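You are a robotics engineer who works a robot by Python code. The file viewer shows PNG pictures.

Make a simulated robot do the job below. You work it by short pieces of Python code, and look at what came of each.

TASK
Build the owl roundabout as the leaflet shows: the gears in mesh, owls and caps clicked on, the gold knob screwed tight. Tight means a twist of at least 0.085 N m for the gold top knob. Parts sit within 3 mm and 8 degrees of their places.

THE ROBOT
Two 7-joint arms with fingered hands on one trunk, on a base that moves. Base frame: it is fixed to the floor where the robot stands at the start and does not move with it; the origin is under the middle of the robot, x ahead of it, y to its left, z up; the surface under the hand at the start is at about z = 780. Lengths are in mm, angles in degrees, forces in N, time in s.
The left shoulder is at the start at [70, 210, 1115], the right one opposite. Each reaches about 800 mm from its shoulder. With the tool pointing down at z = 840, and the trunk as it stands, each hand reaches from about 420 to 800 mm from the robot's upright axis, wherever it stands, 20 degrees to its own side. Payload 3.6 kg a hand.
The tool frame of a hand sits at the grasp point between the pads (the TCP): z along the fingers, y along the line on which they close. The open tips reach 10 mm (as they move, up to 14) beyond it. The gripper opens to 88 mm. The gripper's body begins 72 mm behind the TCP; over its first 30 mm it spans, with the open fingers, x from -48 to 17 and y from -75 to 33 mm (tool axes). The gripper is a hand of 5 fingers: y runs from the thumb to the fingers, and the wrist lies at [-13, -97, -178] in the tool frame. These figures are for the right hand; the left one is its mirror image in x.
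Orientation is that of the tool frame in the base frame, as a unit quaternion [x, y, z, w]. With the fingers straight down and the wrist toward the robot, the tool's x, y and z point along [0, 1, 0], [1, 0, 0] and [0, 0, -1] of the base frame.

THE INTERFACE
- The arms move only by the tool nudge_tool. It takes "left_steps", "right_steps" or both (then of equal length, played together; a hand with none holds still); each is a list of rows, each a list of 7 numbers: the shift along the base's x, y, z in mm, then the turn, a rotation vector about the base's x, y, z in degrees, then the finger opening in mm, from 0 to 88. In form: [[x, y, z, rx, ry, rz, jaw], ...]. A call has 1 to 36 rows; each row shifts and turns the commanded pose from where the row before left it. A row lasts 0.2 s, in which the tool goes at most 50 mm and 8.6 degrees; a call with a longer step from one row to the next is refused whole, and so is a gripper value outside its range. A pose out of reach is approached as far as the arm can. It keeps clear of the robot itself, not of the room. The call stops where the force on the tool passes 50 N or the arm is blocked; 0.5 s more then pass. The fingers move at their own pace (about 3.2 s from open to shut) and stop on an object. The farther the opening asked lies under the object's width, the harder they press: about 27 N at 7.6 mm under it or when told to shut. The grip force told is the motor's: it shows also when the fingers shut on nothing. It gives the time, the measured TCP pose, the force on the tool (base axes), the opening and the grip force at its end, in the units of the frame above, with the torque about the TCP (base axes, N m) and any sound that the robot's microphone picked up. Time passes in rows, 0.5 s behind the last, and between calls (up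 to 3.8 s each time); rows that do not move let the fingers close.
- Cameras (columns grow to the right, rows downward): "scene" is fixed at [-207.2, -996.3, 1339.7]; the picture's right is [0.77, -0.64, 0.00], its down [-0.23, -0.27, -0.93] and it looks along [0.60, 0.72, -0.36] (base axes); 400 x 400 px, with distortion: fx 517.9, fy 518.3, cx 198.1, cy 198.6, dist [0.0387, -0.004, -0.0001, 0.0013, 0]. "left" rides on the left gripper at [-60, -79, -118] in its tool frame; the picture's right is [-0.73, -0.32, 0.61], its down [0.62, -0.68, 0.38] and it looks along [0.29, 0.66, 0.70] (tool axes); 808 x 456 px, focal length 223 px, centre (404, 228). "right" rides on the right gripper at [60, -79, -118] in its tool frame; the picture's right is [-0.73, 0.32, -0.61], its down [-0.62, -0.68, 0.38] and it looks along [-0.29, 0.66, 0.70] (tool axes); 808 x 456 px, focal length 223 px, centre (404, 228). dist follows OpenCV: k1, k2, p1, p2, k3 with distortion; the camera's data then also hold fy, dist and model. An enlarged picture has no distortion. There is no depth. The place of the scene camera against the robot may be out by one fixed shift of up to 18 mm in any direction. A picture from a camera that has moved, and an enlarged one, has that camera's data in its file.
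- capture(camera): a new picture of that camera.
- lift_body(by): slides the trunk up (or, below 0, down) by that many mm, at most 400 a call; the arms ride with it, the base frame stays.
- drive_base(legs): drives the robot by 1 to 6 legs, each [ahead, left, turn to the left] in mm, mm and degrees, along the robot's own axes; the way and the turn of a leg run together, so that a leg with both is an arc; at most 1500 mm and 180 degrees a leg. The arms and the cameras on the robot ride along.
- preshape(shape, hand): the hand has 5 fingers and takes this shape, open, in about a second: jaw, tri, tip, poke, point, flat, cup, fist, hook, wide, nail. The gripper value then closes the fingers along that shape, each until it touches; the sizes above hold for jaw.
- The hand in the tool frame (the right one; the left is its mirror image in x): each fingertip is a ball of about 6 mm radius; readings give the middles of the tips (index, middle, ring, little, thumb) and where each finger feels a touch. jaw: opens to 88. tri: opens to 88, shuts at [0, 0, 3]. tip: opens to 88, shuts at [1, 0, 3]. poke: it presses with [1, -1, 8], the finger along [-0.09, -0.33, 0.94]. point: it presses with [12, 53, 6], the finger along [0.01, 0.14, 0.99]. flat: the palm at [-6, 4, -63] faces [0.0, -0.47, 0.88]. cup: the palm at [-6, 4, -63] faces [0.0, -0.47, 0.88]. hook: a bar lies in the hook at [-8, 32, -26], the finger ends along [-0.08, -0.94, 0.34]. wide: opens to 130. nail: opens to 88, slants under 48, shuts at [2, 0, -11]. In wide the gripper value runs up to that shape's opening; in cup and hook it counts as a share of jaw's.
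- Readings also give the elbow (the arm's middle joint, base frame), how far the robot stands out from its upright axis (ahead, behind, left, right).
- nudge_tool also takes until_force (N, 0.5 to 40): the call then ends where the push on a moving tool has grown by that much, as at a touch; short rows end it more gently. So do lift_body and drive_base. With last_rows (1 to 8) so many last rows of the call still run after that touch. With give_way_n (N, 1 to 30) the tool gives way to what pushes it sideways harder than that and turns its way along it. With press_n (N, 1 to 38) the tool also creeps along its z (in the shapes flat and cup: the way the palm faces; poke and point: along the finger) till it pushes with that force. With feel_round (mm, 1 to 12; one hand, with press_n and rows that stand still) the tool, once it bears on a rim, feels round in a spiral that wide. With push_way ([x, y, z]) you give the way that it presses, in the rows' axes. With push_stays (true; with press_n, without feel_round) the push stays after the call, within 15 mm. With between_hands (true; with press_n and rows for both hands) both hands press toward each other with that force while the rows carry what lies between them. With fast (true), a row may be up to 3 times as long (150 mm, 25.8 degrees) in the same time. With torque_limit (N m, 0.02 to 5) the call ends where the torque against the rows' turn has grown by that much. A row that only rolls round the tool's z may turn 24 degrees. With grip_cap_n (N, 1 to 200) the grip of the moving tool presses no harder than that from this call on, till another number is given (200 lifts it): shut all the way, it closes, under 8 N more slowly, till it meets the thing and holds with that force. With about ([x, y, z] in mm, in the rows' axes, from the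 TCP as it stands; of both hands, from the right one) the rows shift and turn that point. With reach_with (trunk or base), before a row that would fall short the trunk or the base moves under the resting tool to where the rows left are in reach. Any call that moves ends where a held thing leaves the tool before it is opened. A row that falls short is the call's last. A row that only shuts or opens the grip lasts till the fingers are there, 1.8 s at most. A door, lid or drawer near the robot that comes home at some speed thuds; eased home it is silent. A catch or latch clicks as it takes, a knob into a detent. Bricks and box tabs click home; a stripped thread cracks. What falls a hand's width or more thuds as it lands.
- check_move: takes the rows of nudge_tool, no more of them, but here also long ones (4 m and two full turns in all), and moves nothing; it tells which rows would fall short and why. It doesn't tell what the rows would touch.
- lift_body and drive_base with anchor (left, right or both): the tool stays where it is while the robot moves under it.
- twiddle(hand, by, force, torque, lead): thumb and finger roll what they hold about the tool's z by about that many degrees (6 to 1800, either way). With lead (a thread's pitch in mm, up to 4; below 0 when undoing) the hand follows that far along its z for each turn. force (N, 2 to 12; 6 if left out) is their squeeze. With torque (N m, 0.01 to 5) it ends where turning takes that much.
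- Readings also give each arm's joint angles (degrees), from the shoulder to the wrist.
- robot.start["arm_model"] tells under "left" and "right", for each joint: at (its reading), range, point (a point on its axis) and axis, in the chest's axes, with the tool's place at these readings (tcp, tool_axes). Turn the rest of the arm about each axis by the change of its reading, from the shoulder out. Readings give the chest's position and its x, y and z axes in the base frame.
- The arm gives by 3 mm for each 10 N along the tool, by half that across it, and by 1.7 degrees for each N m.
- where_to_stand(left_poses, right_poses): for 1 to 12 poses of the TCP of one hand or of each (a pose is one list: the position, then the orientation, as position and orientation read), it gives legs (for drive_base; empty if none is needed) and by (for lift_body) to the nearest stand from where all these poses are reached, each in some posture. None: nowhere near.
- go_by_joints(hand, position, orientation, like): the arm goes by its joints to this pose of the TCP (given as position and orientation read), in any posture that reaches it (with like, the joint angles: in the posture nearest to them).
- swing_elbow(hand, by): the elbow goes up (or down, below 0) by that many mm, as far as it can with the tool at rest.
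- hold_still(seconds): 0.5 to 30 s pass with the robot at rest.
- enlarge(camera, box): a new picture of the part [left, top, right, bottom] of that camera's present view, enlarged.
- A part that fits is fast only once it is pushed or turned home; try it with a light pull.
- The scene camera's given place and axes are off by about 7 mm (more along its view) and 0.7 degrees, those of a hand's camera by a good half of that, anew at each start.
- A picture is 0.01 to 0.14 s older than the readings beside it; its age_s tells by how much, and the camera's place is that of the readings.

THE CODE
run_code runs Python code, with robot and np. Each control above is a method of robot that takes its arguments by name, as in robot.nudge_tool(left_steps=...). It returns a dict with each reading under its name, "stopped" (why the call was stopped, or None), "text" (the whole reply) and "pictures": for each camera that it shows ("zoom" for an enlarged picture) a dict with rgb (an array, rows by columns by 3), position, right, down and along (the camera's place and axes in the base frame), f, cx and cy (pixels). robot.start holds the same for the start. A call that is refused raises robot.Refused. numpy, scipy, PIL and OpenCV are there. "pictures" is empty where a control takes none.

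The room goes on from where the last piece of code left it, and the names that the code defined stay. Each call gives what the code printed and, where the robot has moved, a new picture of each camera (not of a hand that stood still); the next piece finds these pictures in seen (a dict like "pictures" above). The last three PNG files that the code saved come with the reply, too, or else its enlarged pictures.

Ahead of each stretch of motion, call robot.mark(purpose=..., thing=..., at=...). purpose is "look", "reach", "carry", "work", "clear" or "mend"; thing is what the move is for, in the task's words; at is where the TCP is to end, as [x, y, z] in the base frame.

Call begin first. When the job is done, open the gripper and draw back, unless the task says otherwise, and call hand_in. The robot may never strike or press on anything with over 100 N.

Request:
begin()

```text
The code runs in /workdir/runs/start0.
clock: 0.0
left_position: [564.1, 67.9, 1011.3]
left_orientation: [0.707, 0.707, 0.0, -0.002]
left_force: [0.0, 0.1, 0.6]
left_wrist_torque: [0.0, 0.01, 0.04]
left_finger_gap: 87.8
left_grip_force: 0.0
left_shape: jaw
left_fingertips: [[-5.3, 49.6, 2.6], [9.3, 50.1, 3.1], [23.5, 49.7, -0.4], [35.9, 47.5, -16.2], [0.0, -49.6, 0.6]]
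left_joint angles: [101.6, 31.4, -90.9, 101.8, 65.6, -80.9, 72.6]
left_elbow: [341.5, 342.9, 1168.7]
right_position: [444.4, -356.2, 1054.0]
right_orientation: [0.708, 0.707, 0.0, -0.002]
right_force: [-0.7, -0.5, 0.0]
right_wrist_torque: [-0.01, 0.03, 0.0]
right_finger_gap: 87.5
right_grip_force: 0.0
right_shape: jaw
right_fingertips: [[4.7, 48.8, 2.1], [-8.8, 49.7, 3.1], [-22.7, 50.5, 0.6], [-36.0, 47.7, -15.8], [-0.2, -49.4, 1.5]]
right_joint angles: [9.4, 118.2, -2.4, 122.9, 96.2, -49.9, 37.2]
right_elbow: [74.2, -479.3, 1261.1]
trunk travel left (down, up): [-651.0, 289.0]
robot x, y, heading: [1.2, -3.0, 0.2]
stands out: [628.0, 267.0, 404.0, 559.0]
chest position: [3.5, 0.2, 1115.7]
chest axes: [[1.0, 0.0, -0.0024], [0.0, 1.0, 0.0009], [0.0024, -0.0009, 1.0]]
at 0 s; pictures: scene, right, left
```

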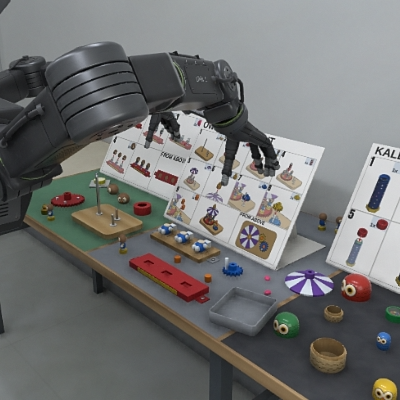

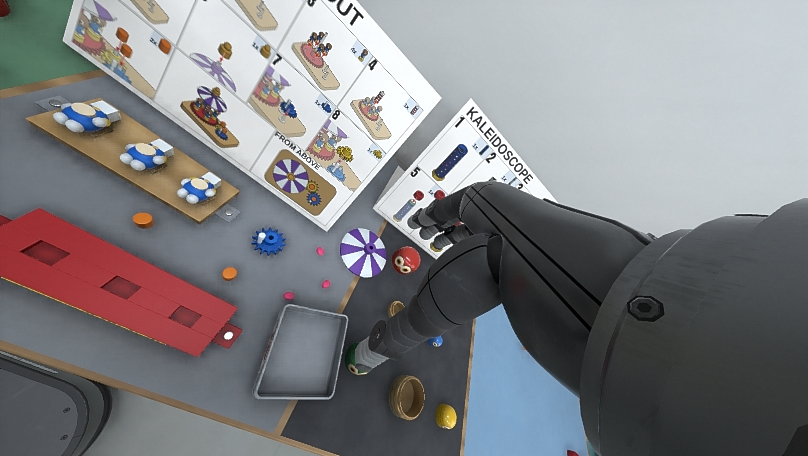

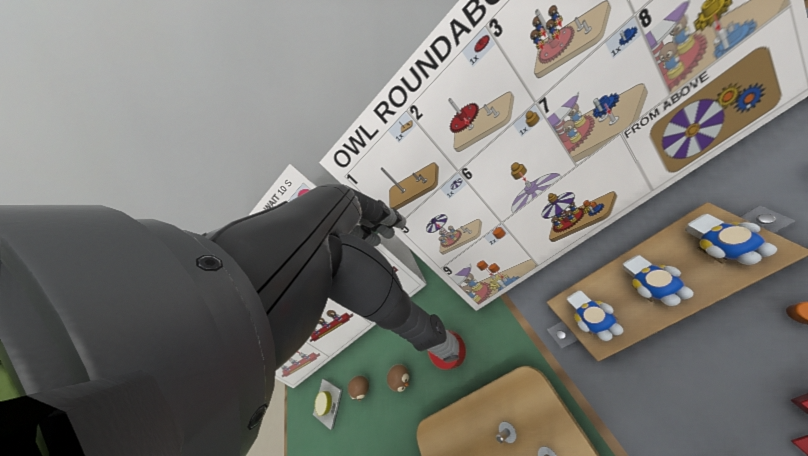

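```python
from PIL import Image
import os, json
print(os.getcwd(), os.listdir('.'))
print(robot.start.keys())
for k,v in robot.start['pictures'].items():
    print(k, {kk:(vv if kk!='rgb' else vv.shape) for kk,vv in v.items()})
print(robot.start['arm_model'])
def enl(cam, box, name):
    r = robot.enlarge(camera=cam, box=box)
    p = r['pictures']['zoom']
    Image.fromarray(p['rgb']).save(name)
    return p
p=enl('left',[320,0,800,320],'a.png'); print(p['rgb'].shape)
p=enl('right',[50,0,450,240],'b.png'); print(p['rgb'].shape)
p=enl('scene',[150,100,340,290],'c.png'); print(p['rgb'].shape, {kk:vv for kk,vv in p.items() if kk!='rgb'})
```

```text
/workdir/runs/start0 ['now.json', '.link', '.new', '.mark', '.shown', 'printed.txt', 'pics']
dict_keys(['stopped', 'text', 'clock', 'left_position', 'left_orientation', 'left_force', 'left_wrist_torque', 'left_finger_gap', 'left_grip_force', 'left_shape', 'left_fingertips', 'left_joint angles', 'left_elbow', 'right_position', 'right_orientation', 'right_force', 'right_wrist_torque', 'right_finger_gap', 'right_grip_force', 'right_shape', 'right_fingertips', 'right_joint angles', 'right_elbow', 'trunk travel left (down, up)', 'robot x, y, heading', 'stands out', 'chest position', 'chest axes', 'pictures', 'arm_model'])
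scene {'position': array([-207.2, -996.3, 1339.7]), 'right': array([ 0.7697, -0.6384,  0.    ]), 'down': array([-0.2276, -0.2744, -0.9343]), 'along': array([ 0.5965,  0.7191, -0.3565]), 'f': 517.9, 'cx': 198.1, 'cy': 198.6, 'fy': 518.3, 'dist': array([ 0.0387, -0.004 , -0.0001,  0.0013,  0.    ]), 'model': 'radial', 'age_s': 0.113, 'rgb': (400, 400, 3)}
right {'position': array([ 365. , -296. , 1172.2]), 'right': array([ 0.3246, -0.7261,  0.6061]), 'down': array([-0.6812, -0.624 , -0.3827]), 'along': array([ 0.6561, -0.2887, -0.6972]), 'f': 223.4, 'cx': 404.0, 'cy': 228.0, 'age_s': 0.109, 'rgb': (456, 808, 3)}
left {'position': array([ 485.6,    7.7, 1129.3]), 'right': array([-0.3236, -0.725 , -0.6079]), 'down': array([-0.6819,  0.6242, -0.3813]), 'along': array([ 0.656 ,  0.2911, -0.6964]), 'f': 223.4, 'cx': 404.0, 'cy': 228.0, 'age_s': 0.109, 'rgb': (456, 808, 3)}
{'left': {'at': [101.59, 31.36, -90.88, 101.8, 65.58, -80.94, 72.58], 'range': [[-66.0, 170.0], [-23.0, 147.0], [-147.0, 147.0], [2.0, 144.0], [-164.0, 164.0], [-81.0, 81.0], [-172.0, 172.0]], 'point': [[67.3, 143.4, 0.2], [67.3, 211.3, 0.1], [144.2, 259.2, 16.0], [338.7, 346.2, 55.9], [396.4, 268.1, 66.4], [461.9, 81.6, 77.2], [495.2, 81.5, 33.3]], 'axis': [[0.0, -1.0, 0.0009], [-0.2033, 0.0009, 0.9791], [-0.8361, -0.5206, -0.1731], [0.1954, 0.0122, -0.9806], [-0.3309, 0.9421, -0.0542], [-0.7598, -0.3001, -0.5767], [-0.6047, 0.0005, 0.7965]], 'slides': [False, False, False, False, False, False, False], 'tcp': [559.5, 68.8, -100.3], 'tool_axes': [[-0.0002, 1.0, -0.0008], [1.0, 0.0002, 0.0036], [0.0036, -0.0008, -1.0]]}, 'right': {'at': [9.44, 118.24, -2.38, 122.92, 96.19, -49.89, 37.17], 'range': [[-66.0, 170.0], [-23.0, 147.0], [-147.0, 147.0], [2.0, 144.0], [-164.0, 164.0], [-81.0, 81.0], [-172.0, 172.0]],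 'point': [[67.3, -141.3, 0.4], [67.3, -209.3, 0.5], [60.1, -290.3, 43.5], [72.0, -480.0, 147.7], [167.3, -458.7, 147.7], [340.6, -367.2, 119.0], [373.8, -367.2, 75.2]], 'axis': [[0.0, -1.0, 0.0009], [-0.9861, -0.0002, -0.1663], [-0.0787, -0.8805, 0.4674], [-0.1055, 0.4736, 0.8744], [0.8749, 0.4622, -0.1448], [0.4813, -0.7965, 0.3661], [0.6049, -0.0005, -0.7963]], 'slides': [False, False, False, False, False, False, False], 'tcp': [438.1, -354.7, -58.5], 'tool_axes': [[-0.0002, 1.0, -0.0007], [1.0, 0.0002, 0.0038], [0.0038, -0.0007, -1.0]]}}
(456, 808, 3)
(456, 808, 3)
(400, 400, 3) {'position': array([-207.2, -996.3, 1339.7]), 'right': array([ 0.7697, -0.6384,  0.    ]), 'down': array([-0.2276, -0.2744, -0.9343]), 'along': array([ 0.5965,  0.7191, -0.3565]), 'f': 1092.8, 'cx': 101.5, 'cy': 207.5, 'age_s': 0.113}
at 0 s; pictures: a.png, b.png, c.png
```

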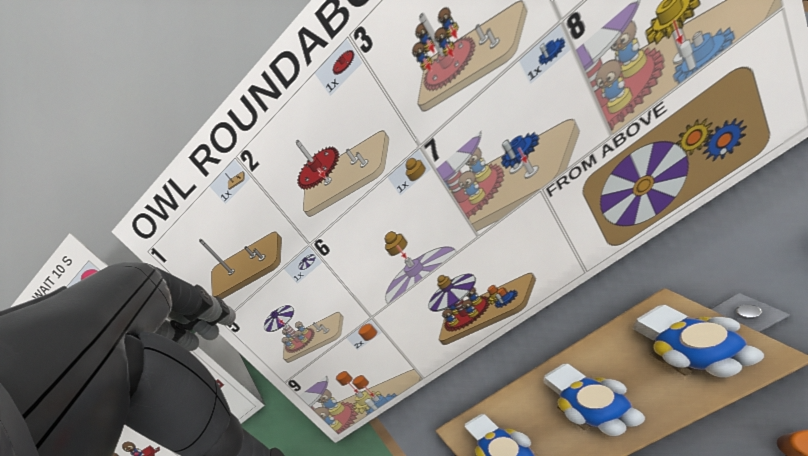

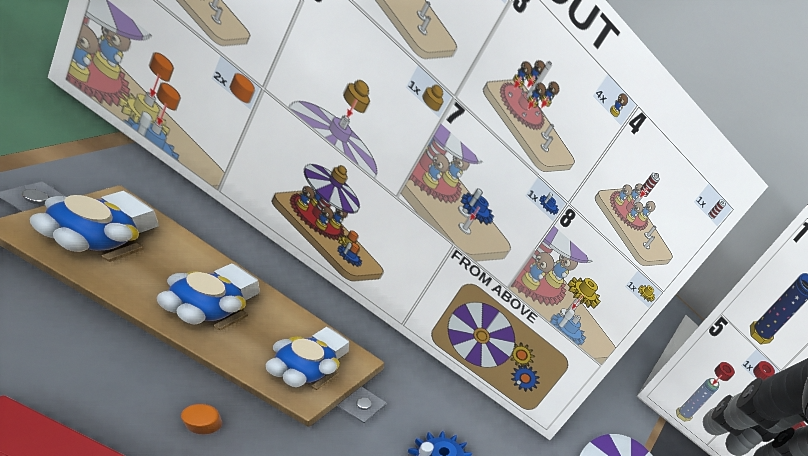

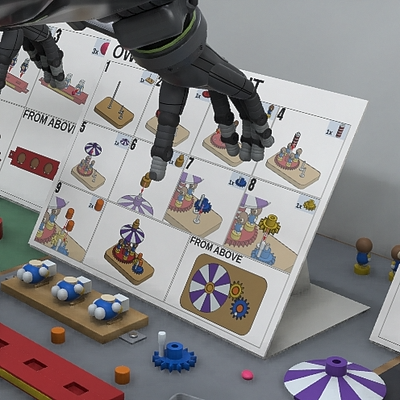

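```python
def enl2(cam, box, name, scale=2):
    r = robot.enlarge(camera=cam, box=box)
    p = r['pictures']['zoom']
    im=Image.fromarray(p['rgb'])
    im=im.resize((im.width*scale, im.height*scale), Image.LANCZOS)
    im.save(name)
    return p
pa=enl2('scene',[20,140,160,280],'a.png')
pb=enl2('scene',[140,200,280,340],'b.png')
pc=enl2('scene',[260,190,400,330],'c.png')
```

```text
at 0 s; pictures: a.png, b.png, c.png
```

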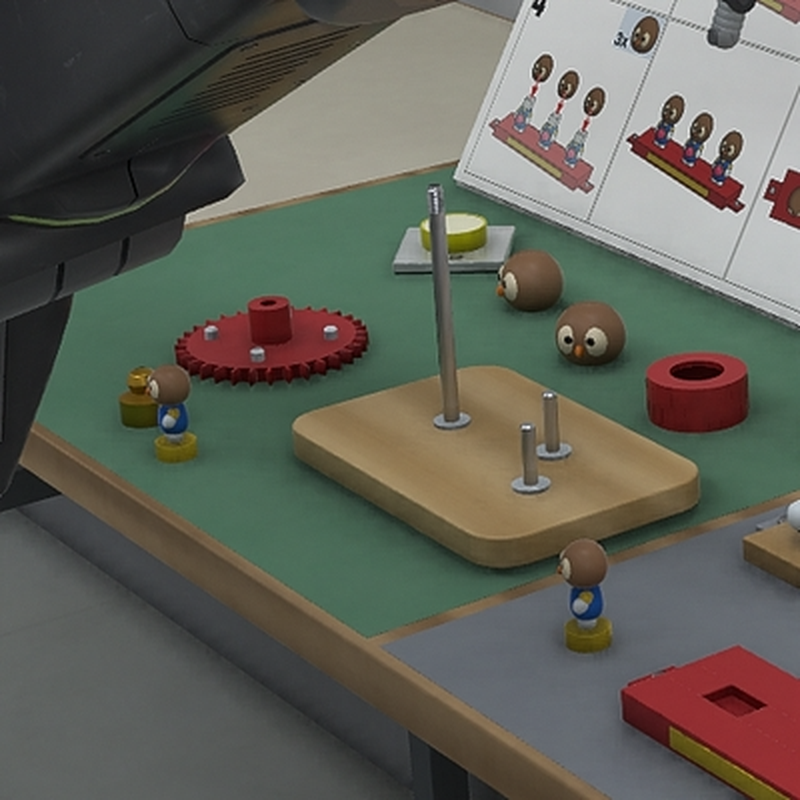

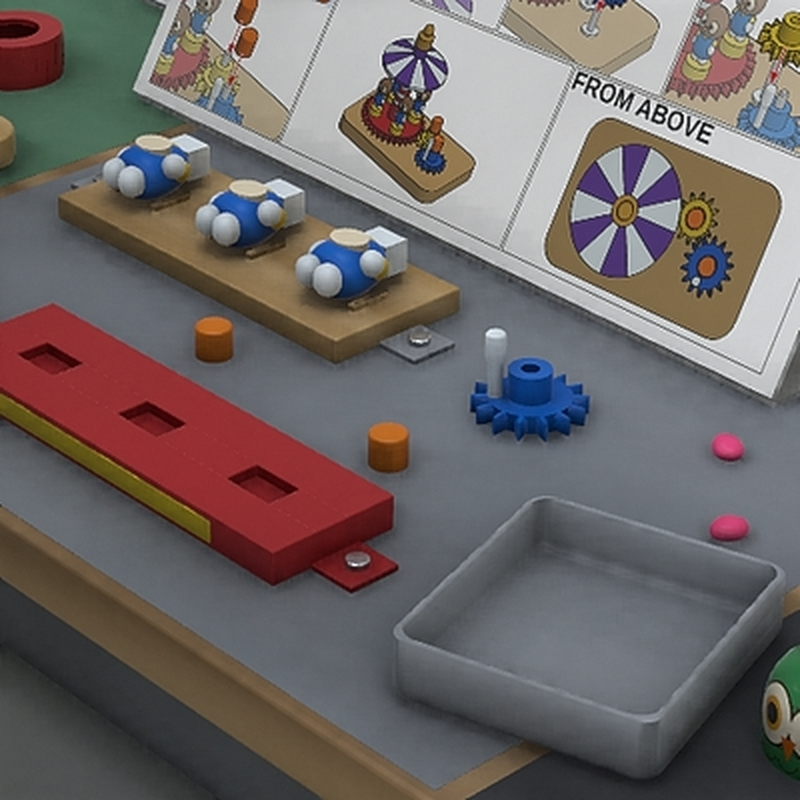

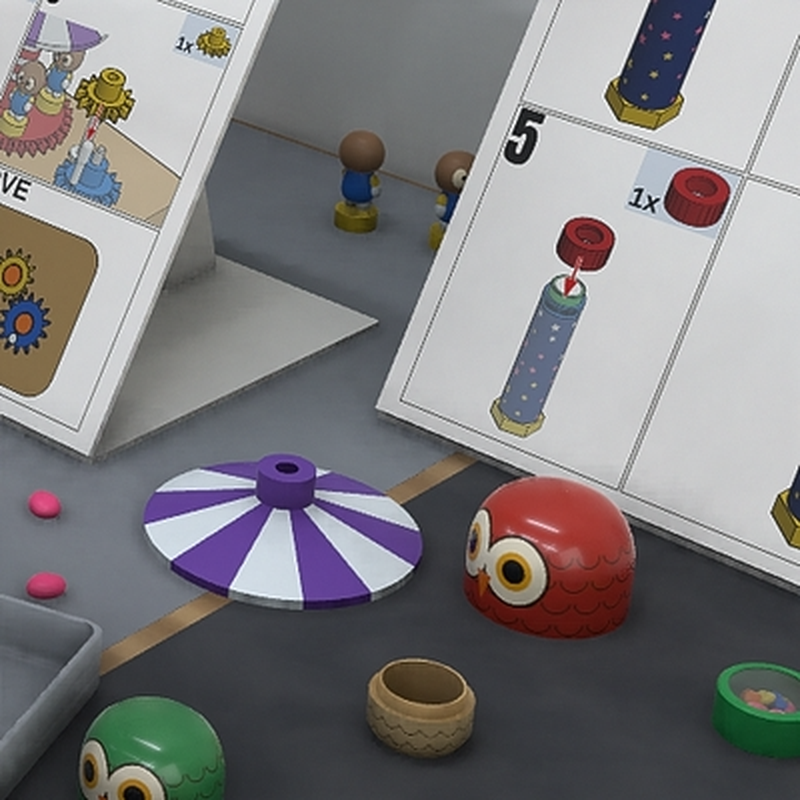

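```python
pa=enl2('scene',[260,270,400,400],'a.png')
pb=enl2('scene',[290,195,360,265],'b.png')
pc=enl2('scene',[0,0,400,400],'c.png',3)
```

```text
at 0 s; pictures: a.png, b.png, c.png
```

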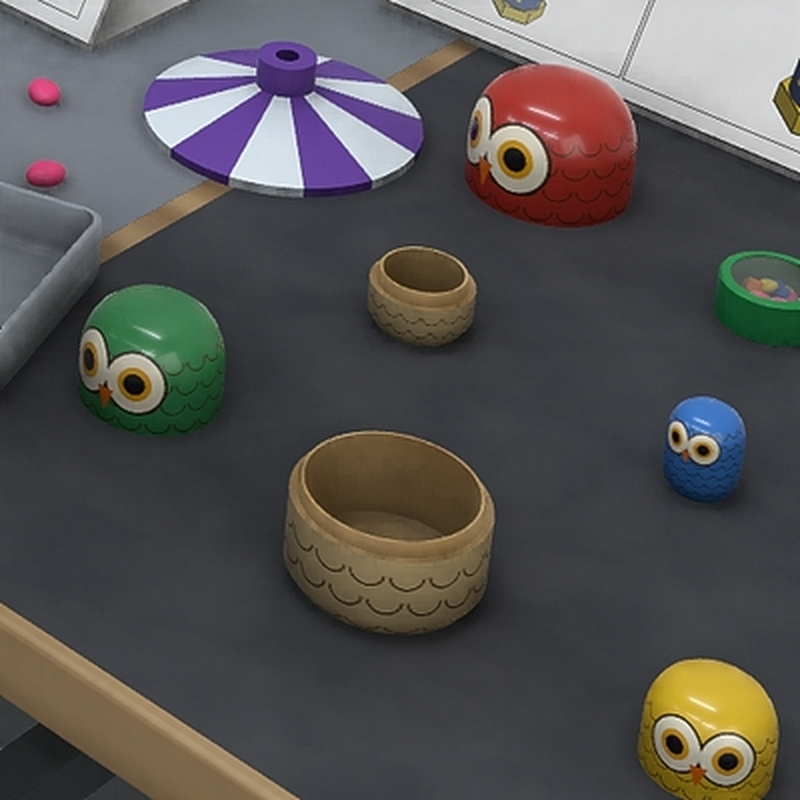

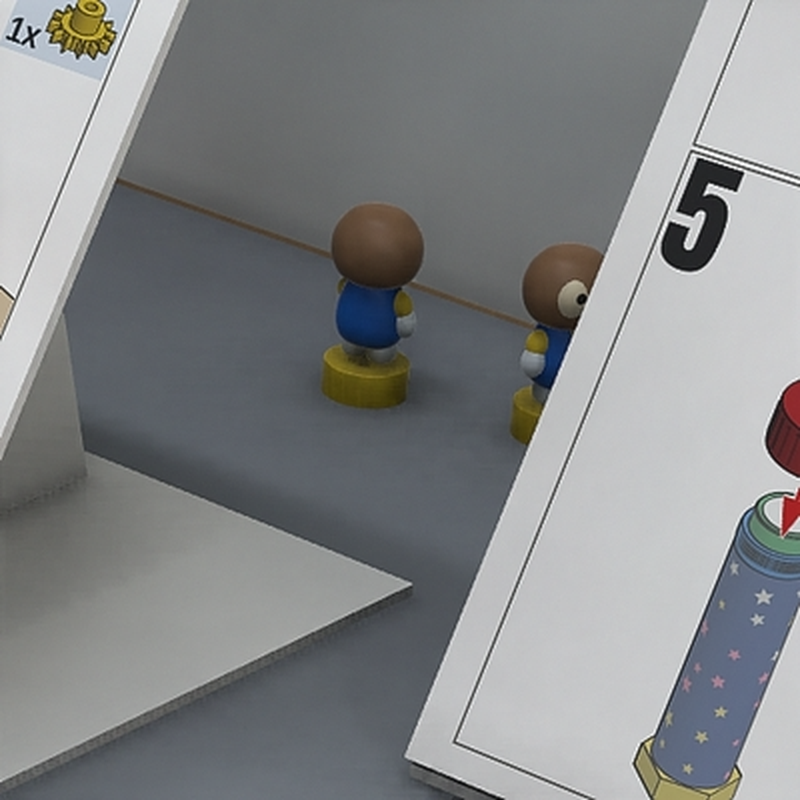

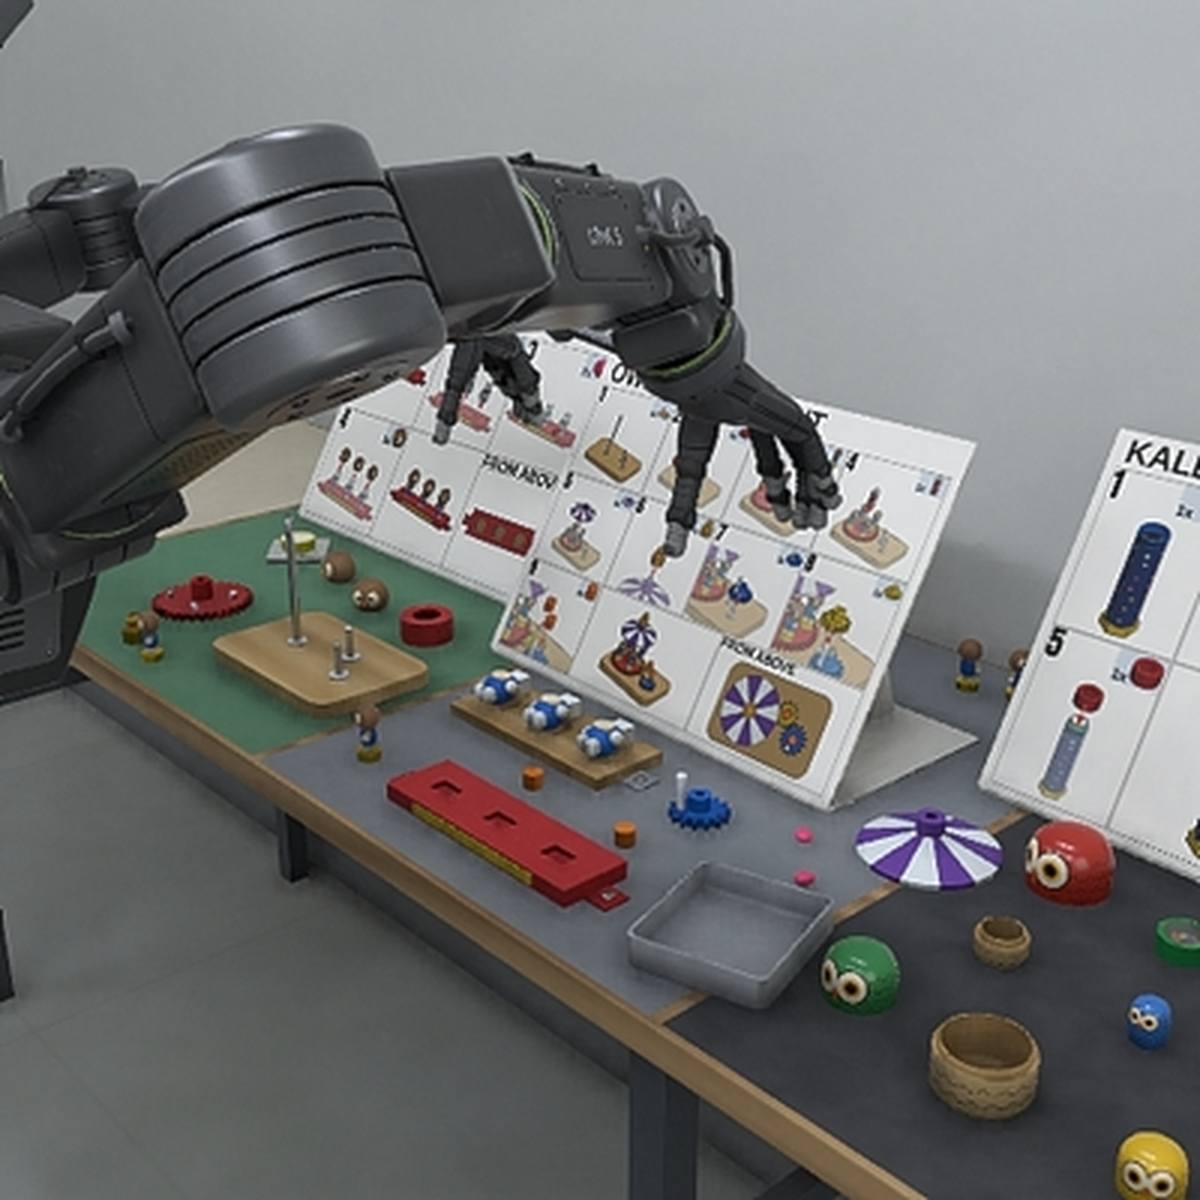

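```python
pa=enl2('right',[0,0,808,456],'a.png')
pb=enl2('left',[0,0,808,456],'b.png')
pc=enl2('right',[300,230,700,456],'c.png',1)
```

```text
at 0 s; pictures: a.png, b.png, c.png
```

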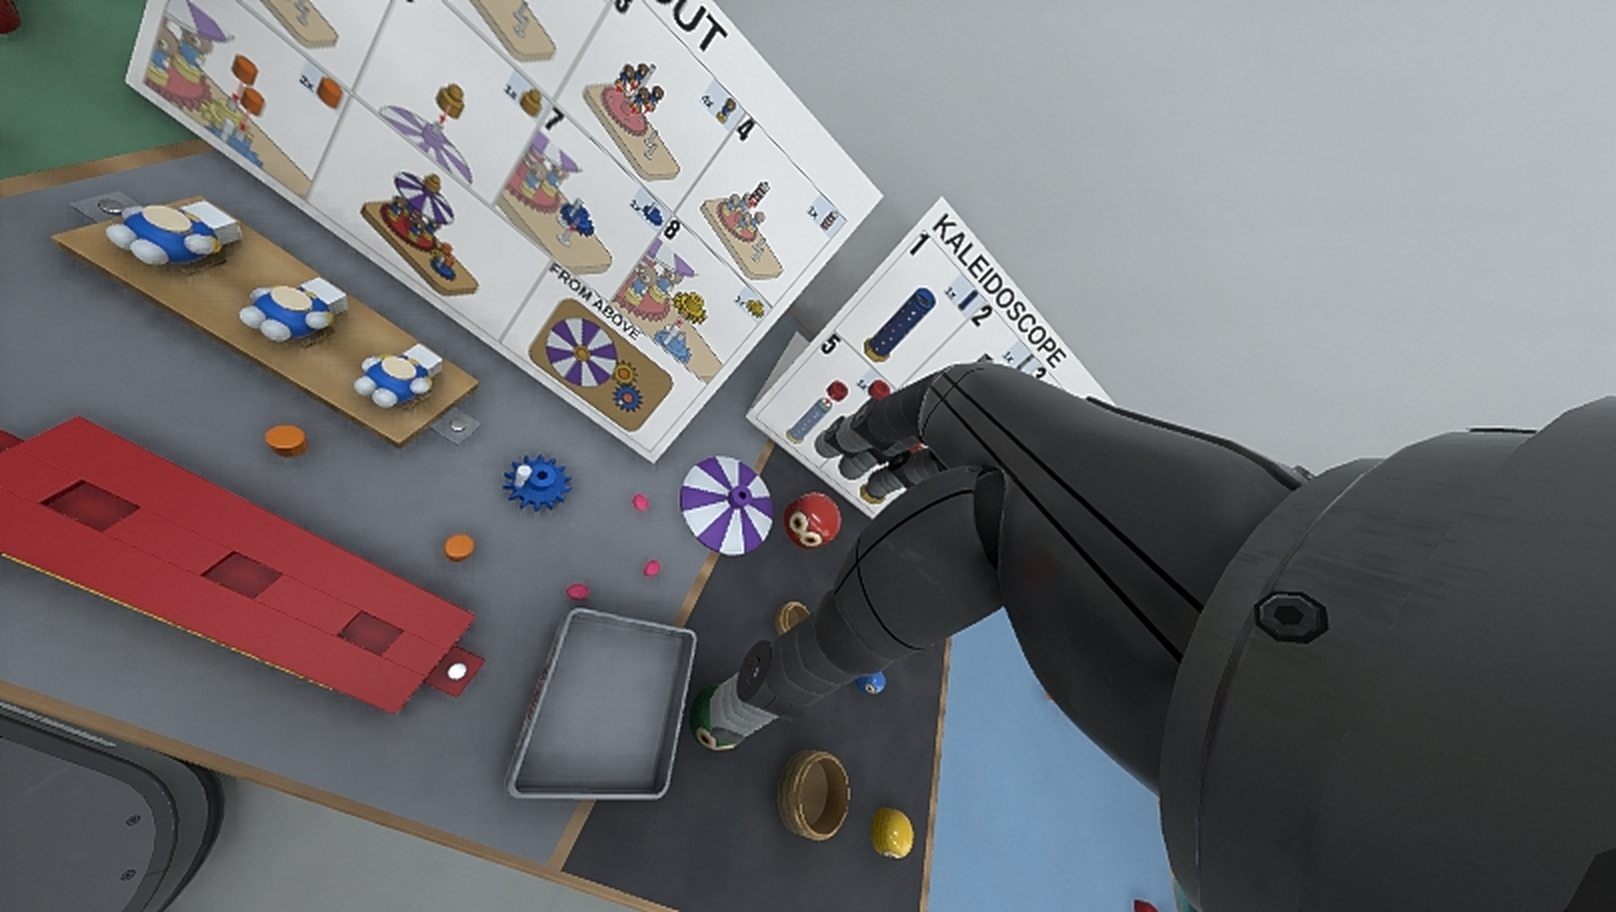

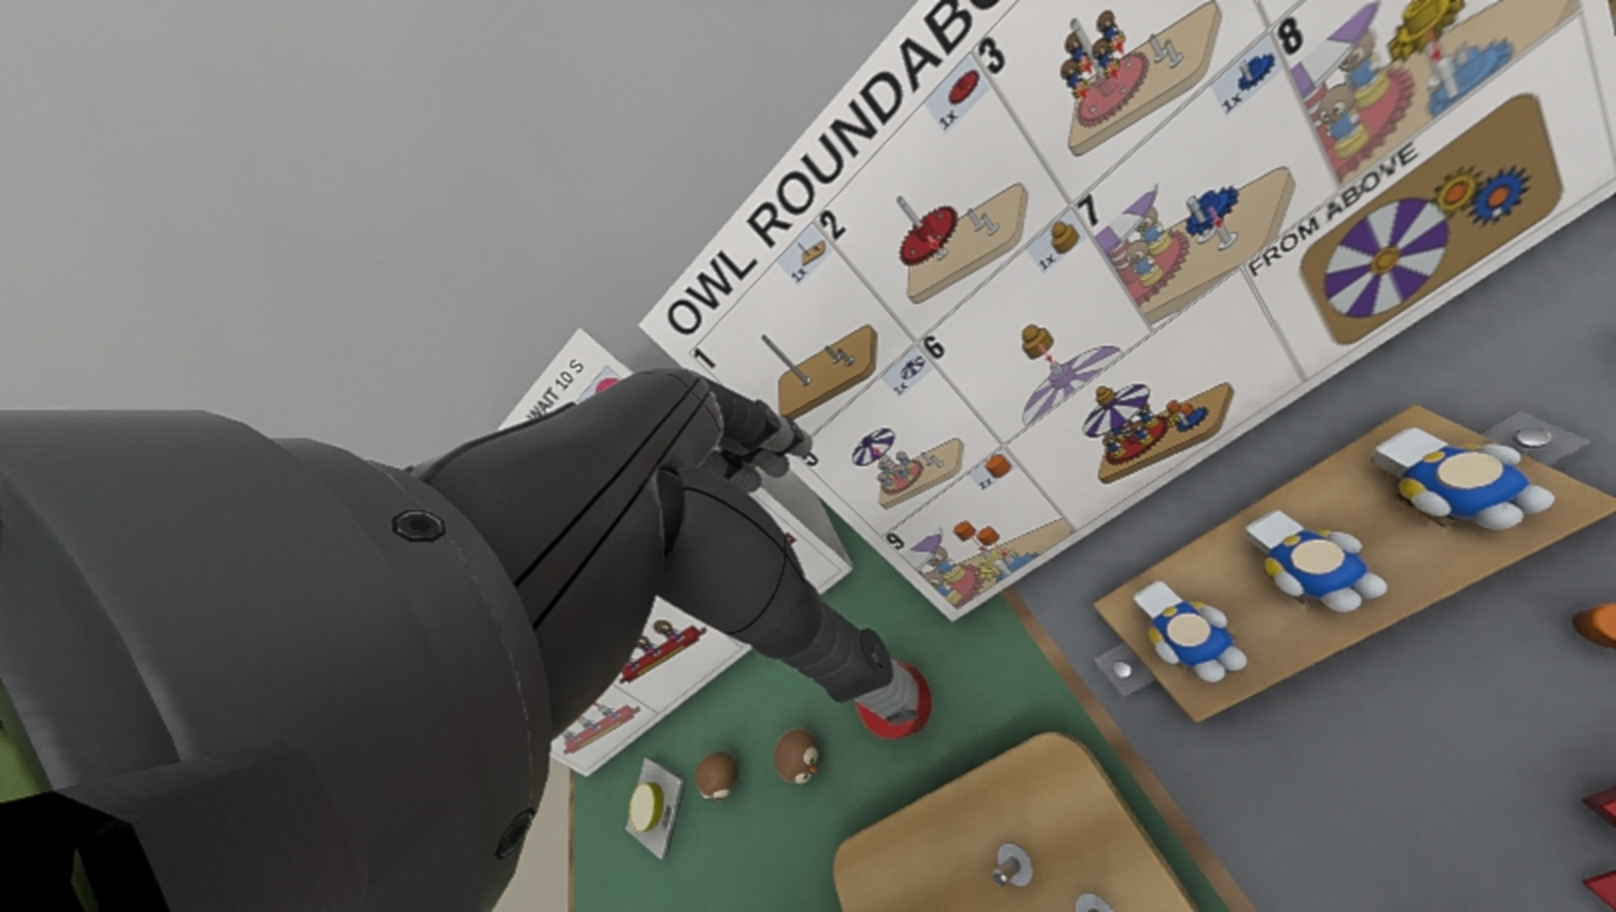

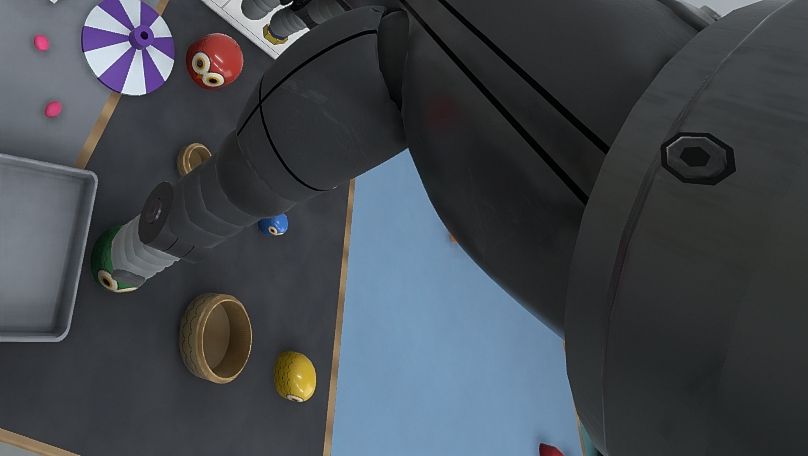

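```python
import cv2
from scipy.spatial.transform import Rotation as R, Slerp
np.set_printoptions(precision=2, suppress=True, linewidth=160)
def ray(p,u,v):
    fy=p.get('fy',p['f'])
    x=(u-p['cx'])/p['f']; y=(v-p['cy'])/fy
    if 'dist' in p and p['dist'] is not None:
        K=np.array([[p['f'],0,p['cx']],[0,fy,p['cy']],[0,0,1]])
        xy=cv2.undistortPoints(np.array([[[u,v]]],float),K,np.array(p['dist'],float))[0,0]; x,y=xy
    d=np.array(p['along'])+x*np.array(p['right'])+y*np.array(p['down'])
    return np.array(p['position'],float), d/np.linalg.norm(d)
def onz(p,u,v,z=780.,s=1):
    o,d=ray(p,u/s,v/s); return o+d*(z-o[2])/d[2]
def proj(p,X):
    X=np.asarray(X,float)-p['position']
    z=X@p['along']; x=X@p['right']/z; y=X@p['down']/z
    if 'dist' in p and p['dist'] is not None:
        k1,k2,p1,p2,k3=p['dist']; r2=x*x+y*y; k=1+k1*r2+k2*r2**2+k3*r2**3
        x,y=x*k+2*p1*x*y+p2*(r2+2*x*x), y*k+p1*(r2+2*y*y)+2*p2*x*y
    return np.stack([p['cx']+p['f']*x, p['cy']+p.get('fy',p['f'])*y],-1)
def tri(*obs):
    A=np.zeros((3,3)); b=np.zeros(3); rs=[]
    for p,u,v in obs:
        o,d=ray(p,u,v); M=np.eye(3)-np.outer(d,d); A+=M; b+=M@o; rs.append((o,M))
    X=np.linalg.solve(A,b)
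    return X,[round(float(np.linalg.norm(M@(X-o))),2) for o,M in rs]
def E(cam,box): return robot.enlarge(camera=cam,box=[float(b) for b in box])['pictures']['zoom']
S1=E('scene',[20,140,160,280]); S2=E('scene',[140,200,280,340]); S3=E('scene',[260,190,400,330]); S4=E('scene',[290,195,360,265])
P0={k:v for k,v in robot.start['pictures'].items()}
for n,(p,u,v,z) in dict(owlA=(S1,176,452,780),owlB=(S1,589,640,780),knob=(S1,142,417,780),red=(S1,272,348,783),mast=(S1,451,421,796),pinY=(S1,553,451,796),pinB=(S1,531,484,796),
   cap1=(S2,214,352,780),cap2=(S2,389,461,780),blue=(S2,531,412,780),canopy=(S3,284,536,780),owlC=(S4,366,388,780),owlD=(S4,556,428,780),
   leafBR=(S3,93,459,780),leafBL=(S2,135,95,780),kalBL=(S3,378,412,780),foot=(S3,377,323,780),tback=(S4,120,182,780),tback2=(S4,530,328,780),tfront=(S1,30,430,780),tfront2=(S1,610,790,780),L3=(S1,456,183,780)).items():
    print(n,onz(p,u,v,z,2))
print('right cam')
for n,(u,v,z) in dict(cap1=(286,436,794),cap2=(460,546,794),blue=(537,483,783),canopy=(726,505,782),leafBR=(654,462,780),leafBL=(126,80,780),kalBL=(748,415,780)).items():
    print(n,onz(P0['right'],u,v,z,2))
print('left cam')
for n,(u,v,z) in dict(pinY=(1012,865,796),pinB=(1093,915,796),leafBL=(955,620,780)).items():
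    print(n,onz(P0['left'],u,v,z,2))
print(tri((P0['right'],883/2,195/2),(P0['scene'],976/3,443/3)))
print(tri((P0['right'],942/2,197/2),(P0['scene'],1120/3,429/3)))
print(tri((P0['right'],654/2,462/2),(S3,93/2,459/2)))
print(tri((P0['right'],126/2,80/2),(P0['left'],955/2,620/2)))
```

```text
owlA [317.93 268.64 780.  ]
owlB [363.91 -28.31 780.  ]
knob [324.08 320.56 780.  ]
red [413.34 359.11 783.  ]
mast [420.41 183.93 796.  ]
pinY [438.75 121.35 796.  ]
pinB [411.01  94.82 796.  ]
cap1 [ 434.15 -148.83  780.  ]
cap2 [ 431.6  -259.66  780.  ]
blue [ 498.35 -266.21  780.  ]
canopy [ 587.95 -405.98  780.  ]
owlC [ 836.45 -246.33  780.  ]
owlD [ 851.7  -287.53  780.  ]
leafBR [ 577.37 -321.03  780.  ]
leafBL [566.7   86.58 780.  ]
kalBL [ 694.06 -367.48  780.  ]
foot [ 759.32 -317.07  780.  ]
tback [ 890.36 -128.9   780.  ]
tback2 [ 893.85 -249.41  780.  ]
tfront [274.91 339.78 780.  ]
tfront2 [ 303.14 -140.41  780.  ]
L3 [631.29 551.75 780.  ]
right cam
cap1 [ 448.74 -135.93  794.  ]
cap2 [ 445.73 -250.14  794.  ]
blue [ 514.55 -255.22  783.  ]
canopy [ 604.43 -398.72  782.  ]
leafBR [ 595.29 -316.15  780.  ]
leafBL [586.36 109.61 780.  ]
kalBL [ 721.09 -366.65  780.  ]
left cam
pinY [456.39 141.59 796.  ]
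pinB [428.93 113.82 796.  ]
leafBL [586.46 102.64 780.  ]
(array([ 733.13, -311.34, 1039.83]), [8.4, 8.4])
(array([ 847.22, -357.44, 1040.4 ]), [8.26, 8.26])
(array([ 593.1 , -313.66,  774.23]), [5.5, 5.5])
(array([582.84, 100.69, 788.44]), [1.21, 1.21])
at 0 s; pictures: 015_zoom.png, 016_zoom.png, 017_zoom.png
```

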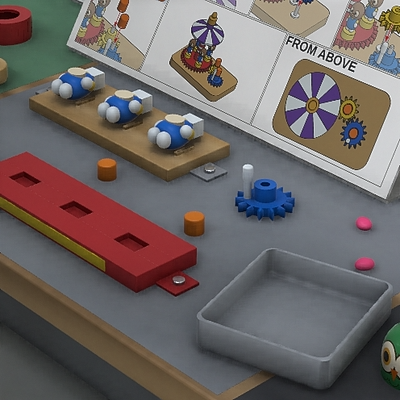

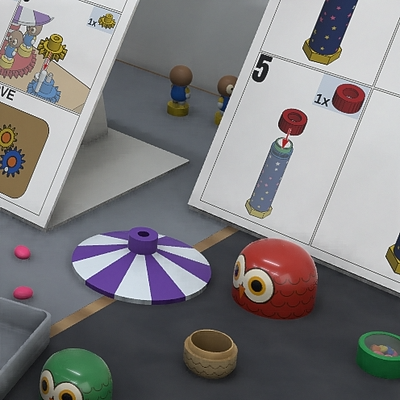

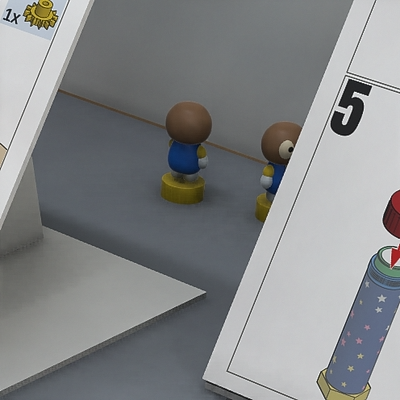

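```python
BL=np.array([586,106,781.]); BR=np.array([594,-315,781.]); TR=np.array([733,-311,1040.])
ex=(BR-BL)/np.linalg.norm(BR-BL); ey=(TR-BR); ey-=ex*(ey@ex); Hh=np.linalg.norm(ey); ey/=Hh; Ww=np.linalg.norm(BR-BL)
print(Ww,Hh)
def rect(cam,u0,u1,v0,v1,ppm=6,pic=None):
    us=np.arange(u0,u1,1/ppm); vs=np.arange(v1,v0,-1/ppm)
    U,V=np.meshgrid(us,vs); X=BL+U[...,None]*ex+V[...,None]*ey
    pic=pic or P0[cam]
    uv=proj(pic,X); h,w=pic['rgb'].shape[:2]
    box=[max(0,uv[...,0].min()),max(0,uv[...,1].min()),min(w,uv[...,0].max()),min(h,uv[...,1].max())]
    p=E(cam,box); uv=proj(p,X).astype(np.float32)
    return cv2.remap(p['rgb'],uv[...,0],uv[...,1],cv2.INTER_CUBIC)
a=np.hstack([rect('left',0,110,175,275,5),rect('left',105,215,175,275,5),rect('left',205,320,175,275,5)])
b=np.hstack([rect('left',0,110,85,185,5),rect('left',105,215,85,185,5),rect('left',205,320,85,185,5)])
Image.fromarray(np.vstack([a,b])).save('a.png')
a=np.hstack([rect('right',205,320,170,275,6),rect('right',310,425,170,275,6)])
b=np.hstack([rect('right',205,320,80,185,6),rect('right',310,425,80,185,6)])
Image.fromarray(np.vstack([a,b])).save('b.png')
a=np.hstack([rect('left',0,110,0,100,4),rect('left',105,270,0,100,4),rect('left',260,425,0,100,4)])
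b=np.hstack([rect('right',0,110,0,100,4),rect('right',105,270,0,100,4),rect('right',260,425,0,100,4)])
Image.fromarray(np.vstack([a,b])).save('c.png')
```

```text
421.0760026408534 293.966247522754
at 0 s; pictures: a.png, b.png, c.png
```

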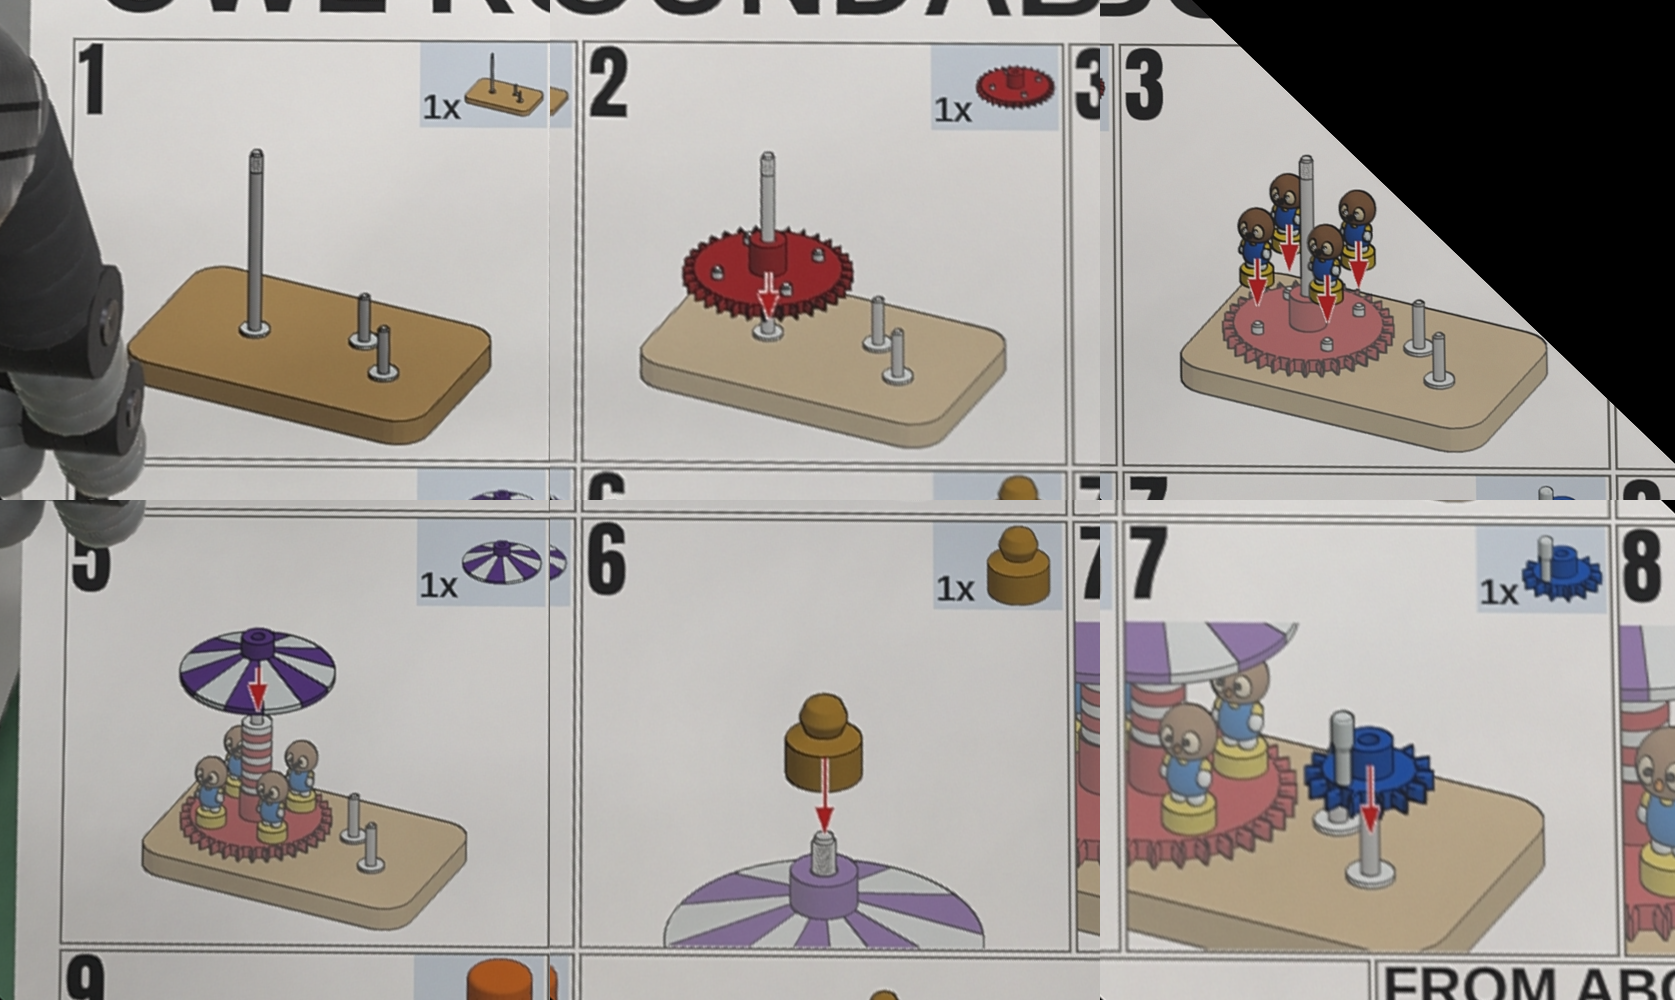

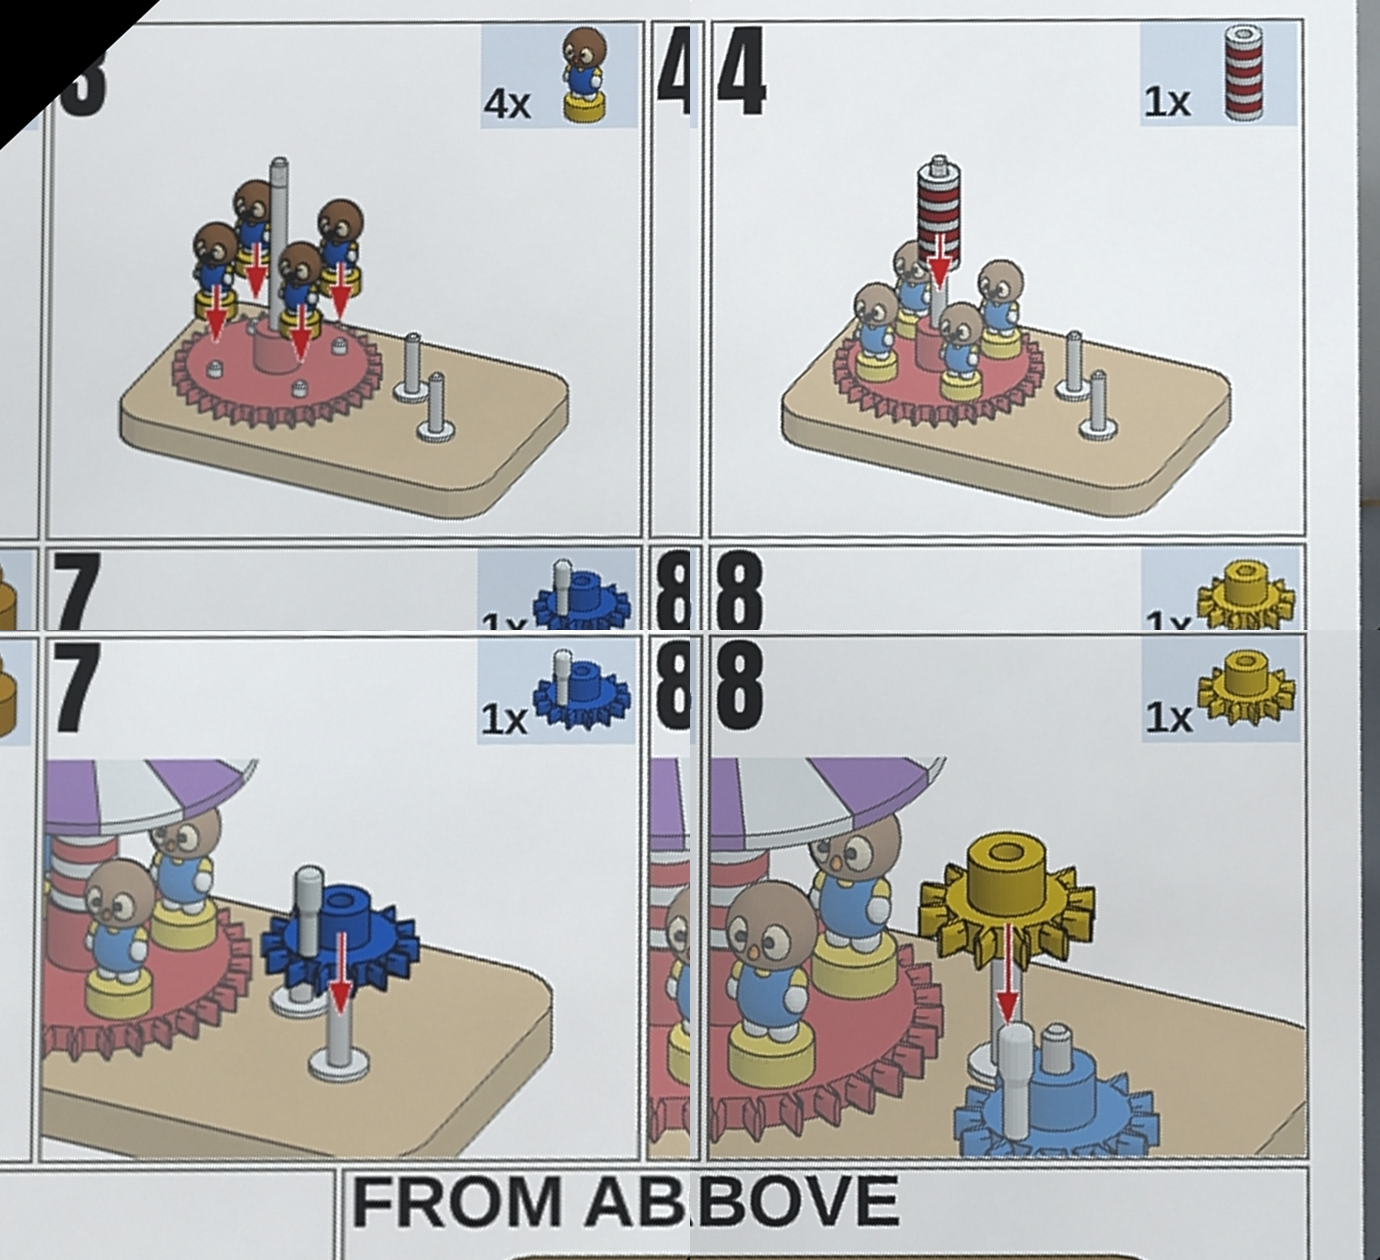

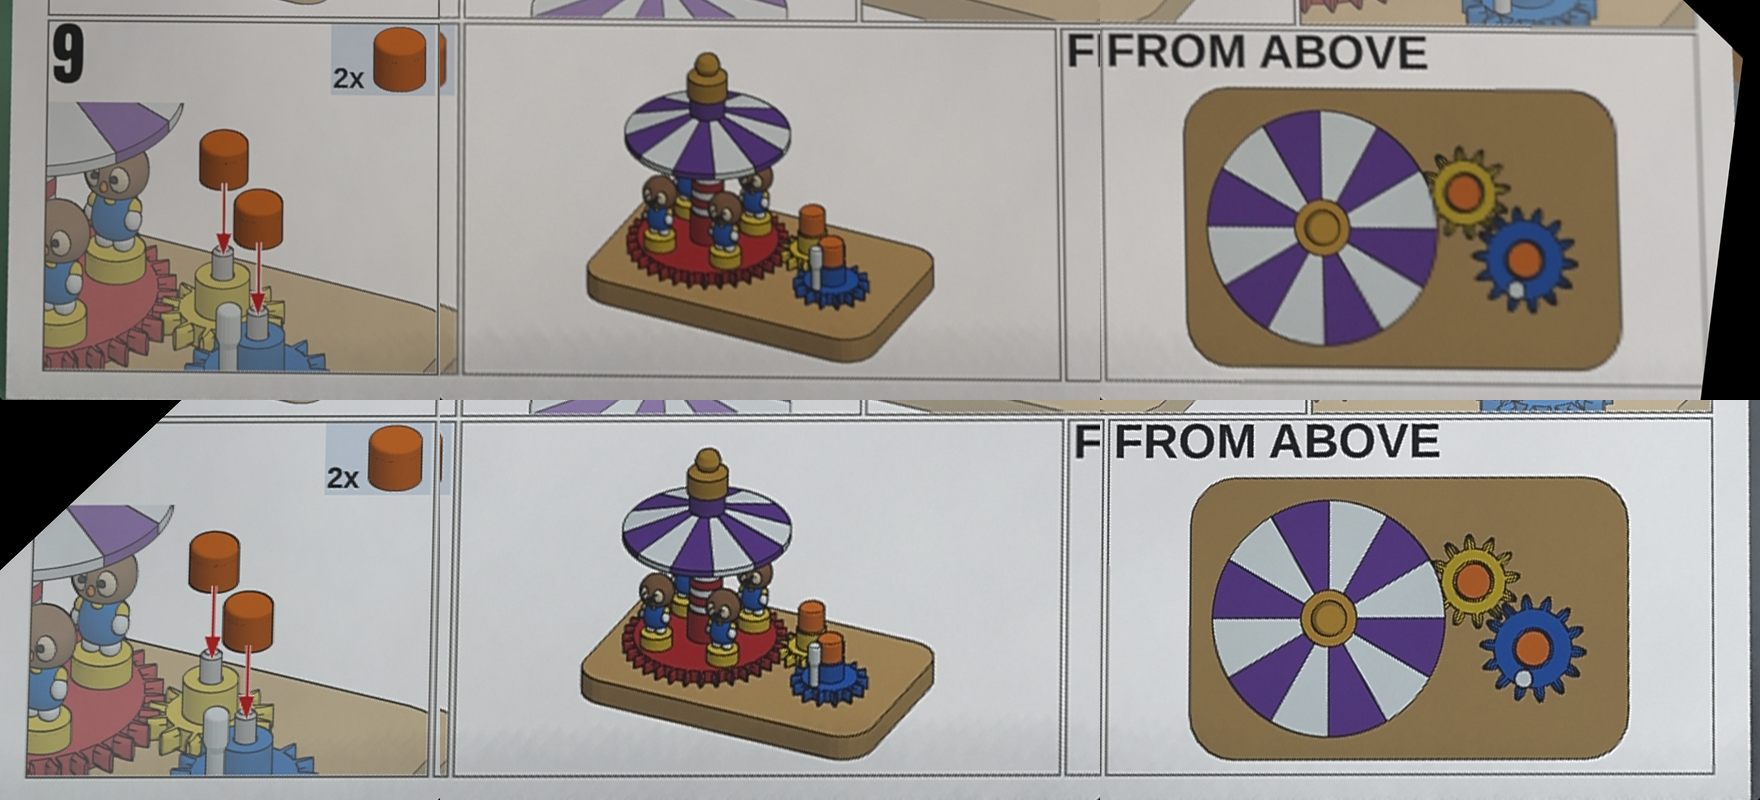

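```python
def Z(cam,X,half,pic=None):
    pic=pic or (P0['scene'] if cam=='scene' else robot.capture(camera=cam)['pictures'][cam])
    X=np.array(X,float); uv=proj(pic,X); d=(X-pic['position'])@pic['along']; r=half*pic['f']/d
    h,w=pic['rgb'].shape[:2]; a=w/h
    box=np.array([uv[0]-r*a,uv[1]-r,uv[0]+r*a,uv[1]+r])
    if box[0]<0: box[[0,2]]-=box[0]
    if box[1]<0: box[[1,3]]-=box[1]
    if box[2]>w: box[[0,2]]-=box[2]-w
    if box[3]>h: box[[1,3]]-=box[3]-h
    box=np.clip(box,0,[w,h,w,h])
    return E(cam,box)
def save(imgs,name,s=1):
    if not isinstance(imgs,list): imgs=[imgs]
    a=np.hstack([i['rgb'] if isinstance(i,dict) else i for i in imgs]); im=Image.fromarray(a)
    if s!=1: im=im.resize((int(im.width*s),int(im.height*s)),Image.LANCZOS)
    im.save(name)
oA=Z('scene',[318,268.6,805],50); oB=Z('scene',[364,-28.3,805],50); oC=Z('scene',[836.5,-246.3,805],50); oD=Z('scene',[851.7,-287.5,805],50)
save([oA,oB,oC,oD],'a.png')
save([E('scene',[190,90,290,190]),E('scene',[125,90,205,170])],'b.png',2)
save([E('scene',[0,140,100,240]),Z('scene',[413,359,790],60)],'c.png',2)
print([p['f'] for p in (oA,oB,oC,oD)])
```

```text
[5669.0, 4912.3, 5426.7, 5335.5]
at 0 s; pictures: a.png, b.png, c.png
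```

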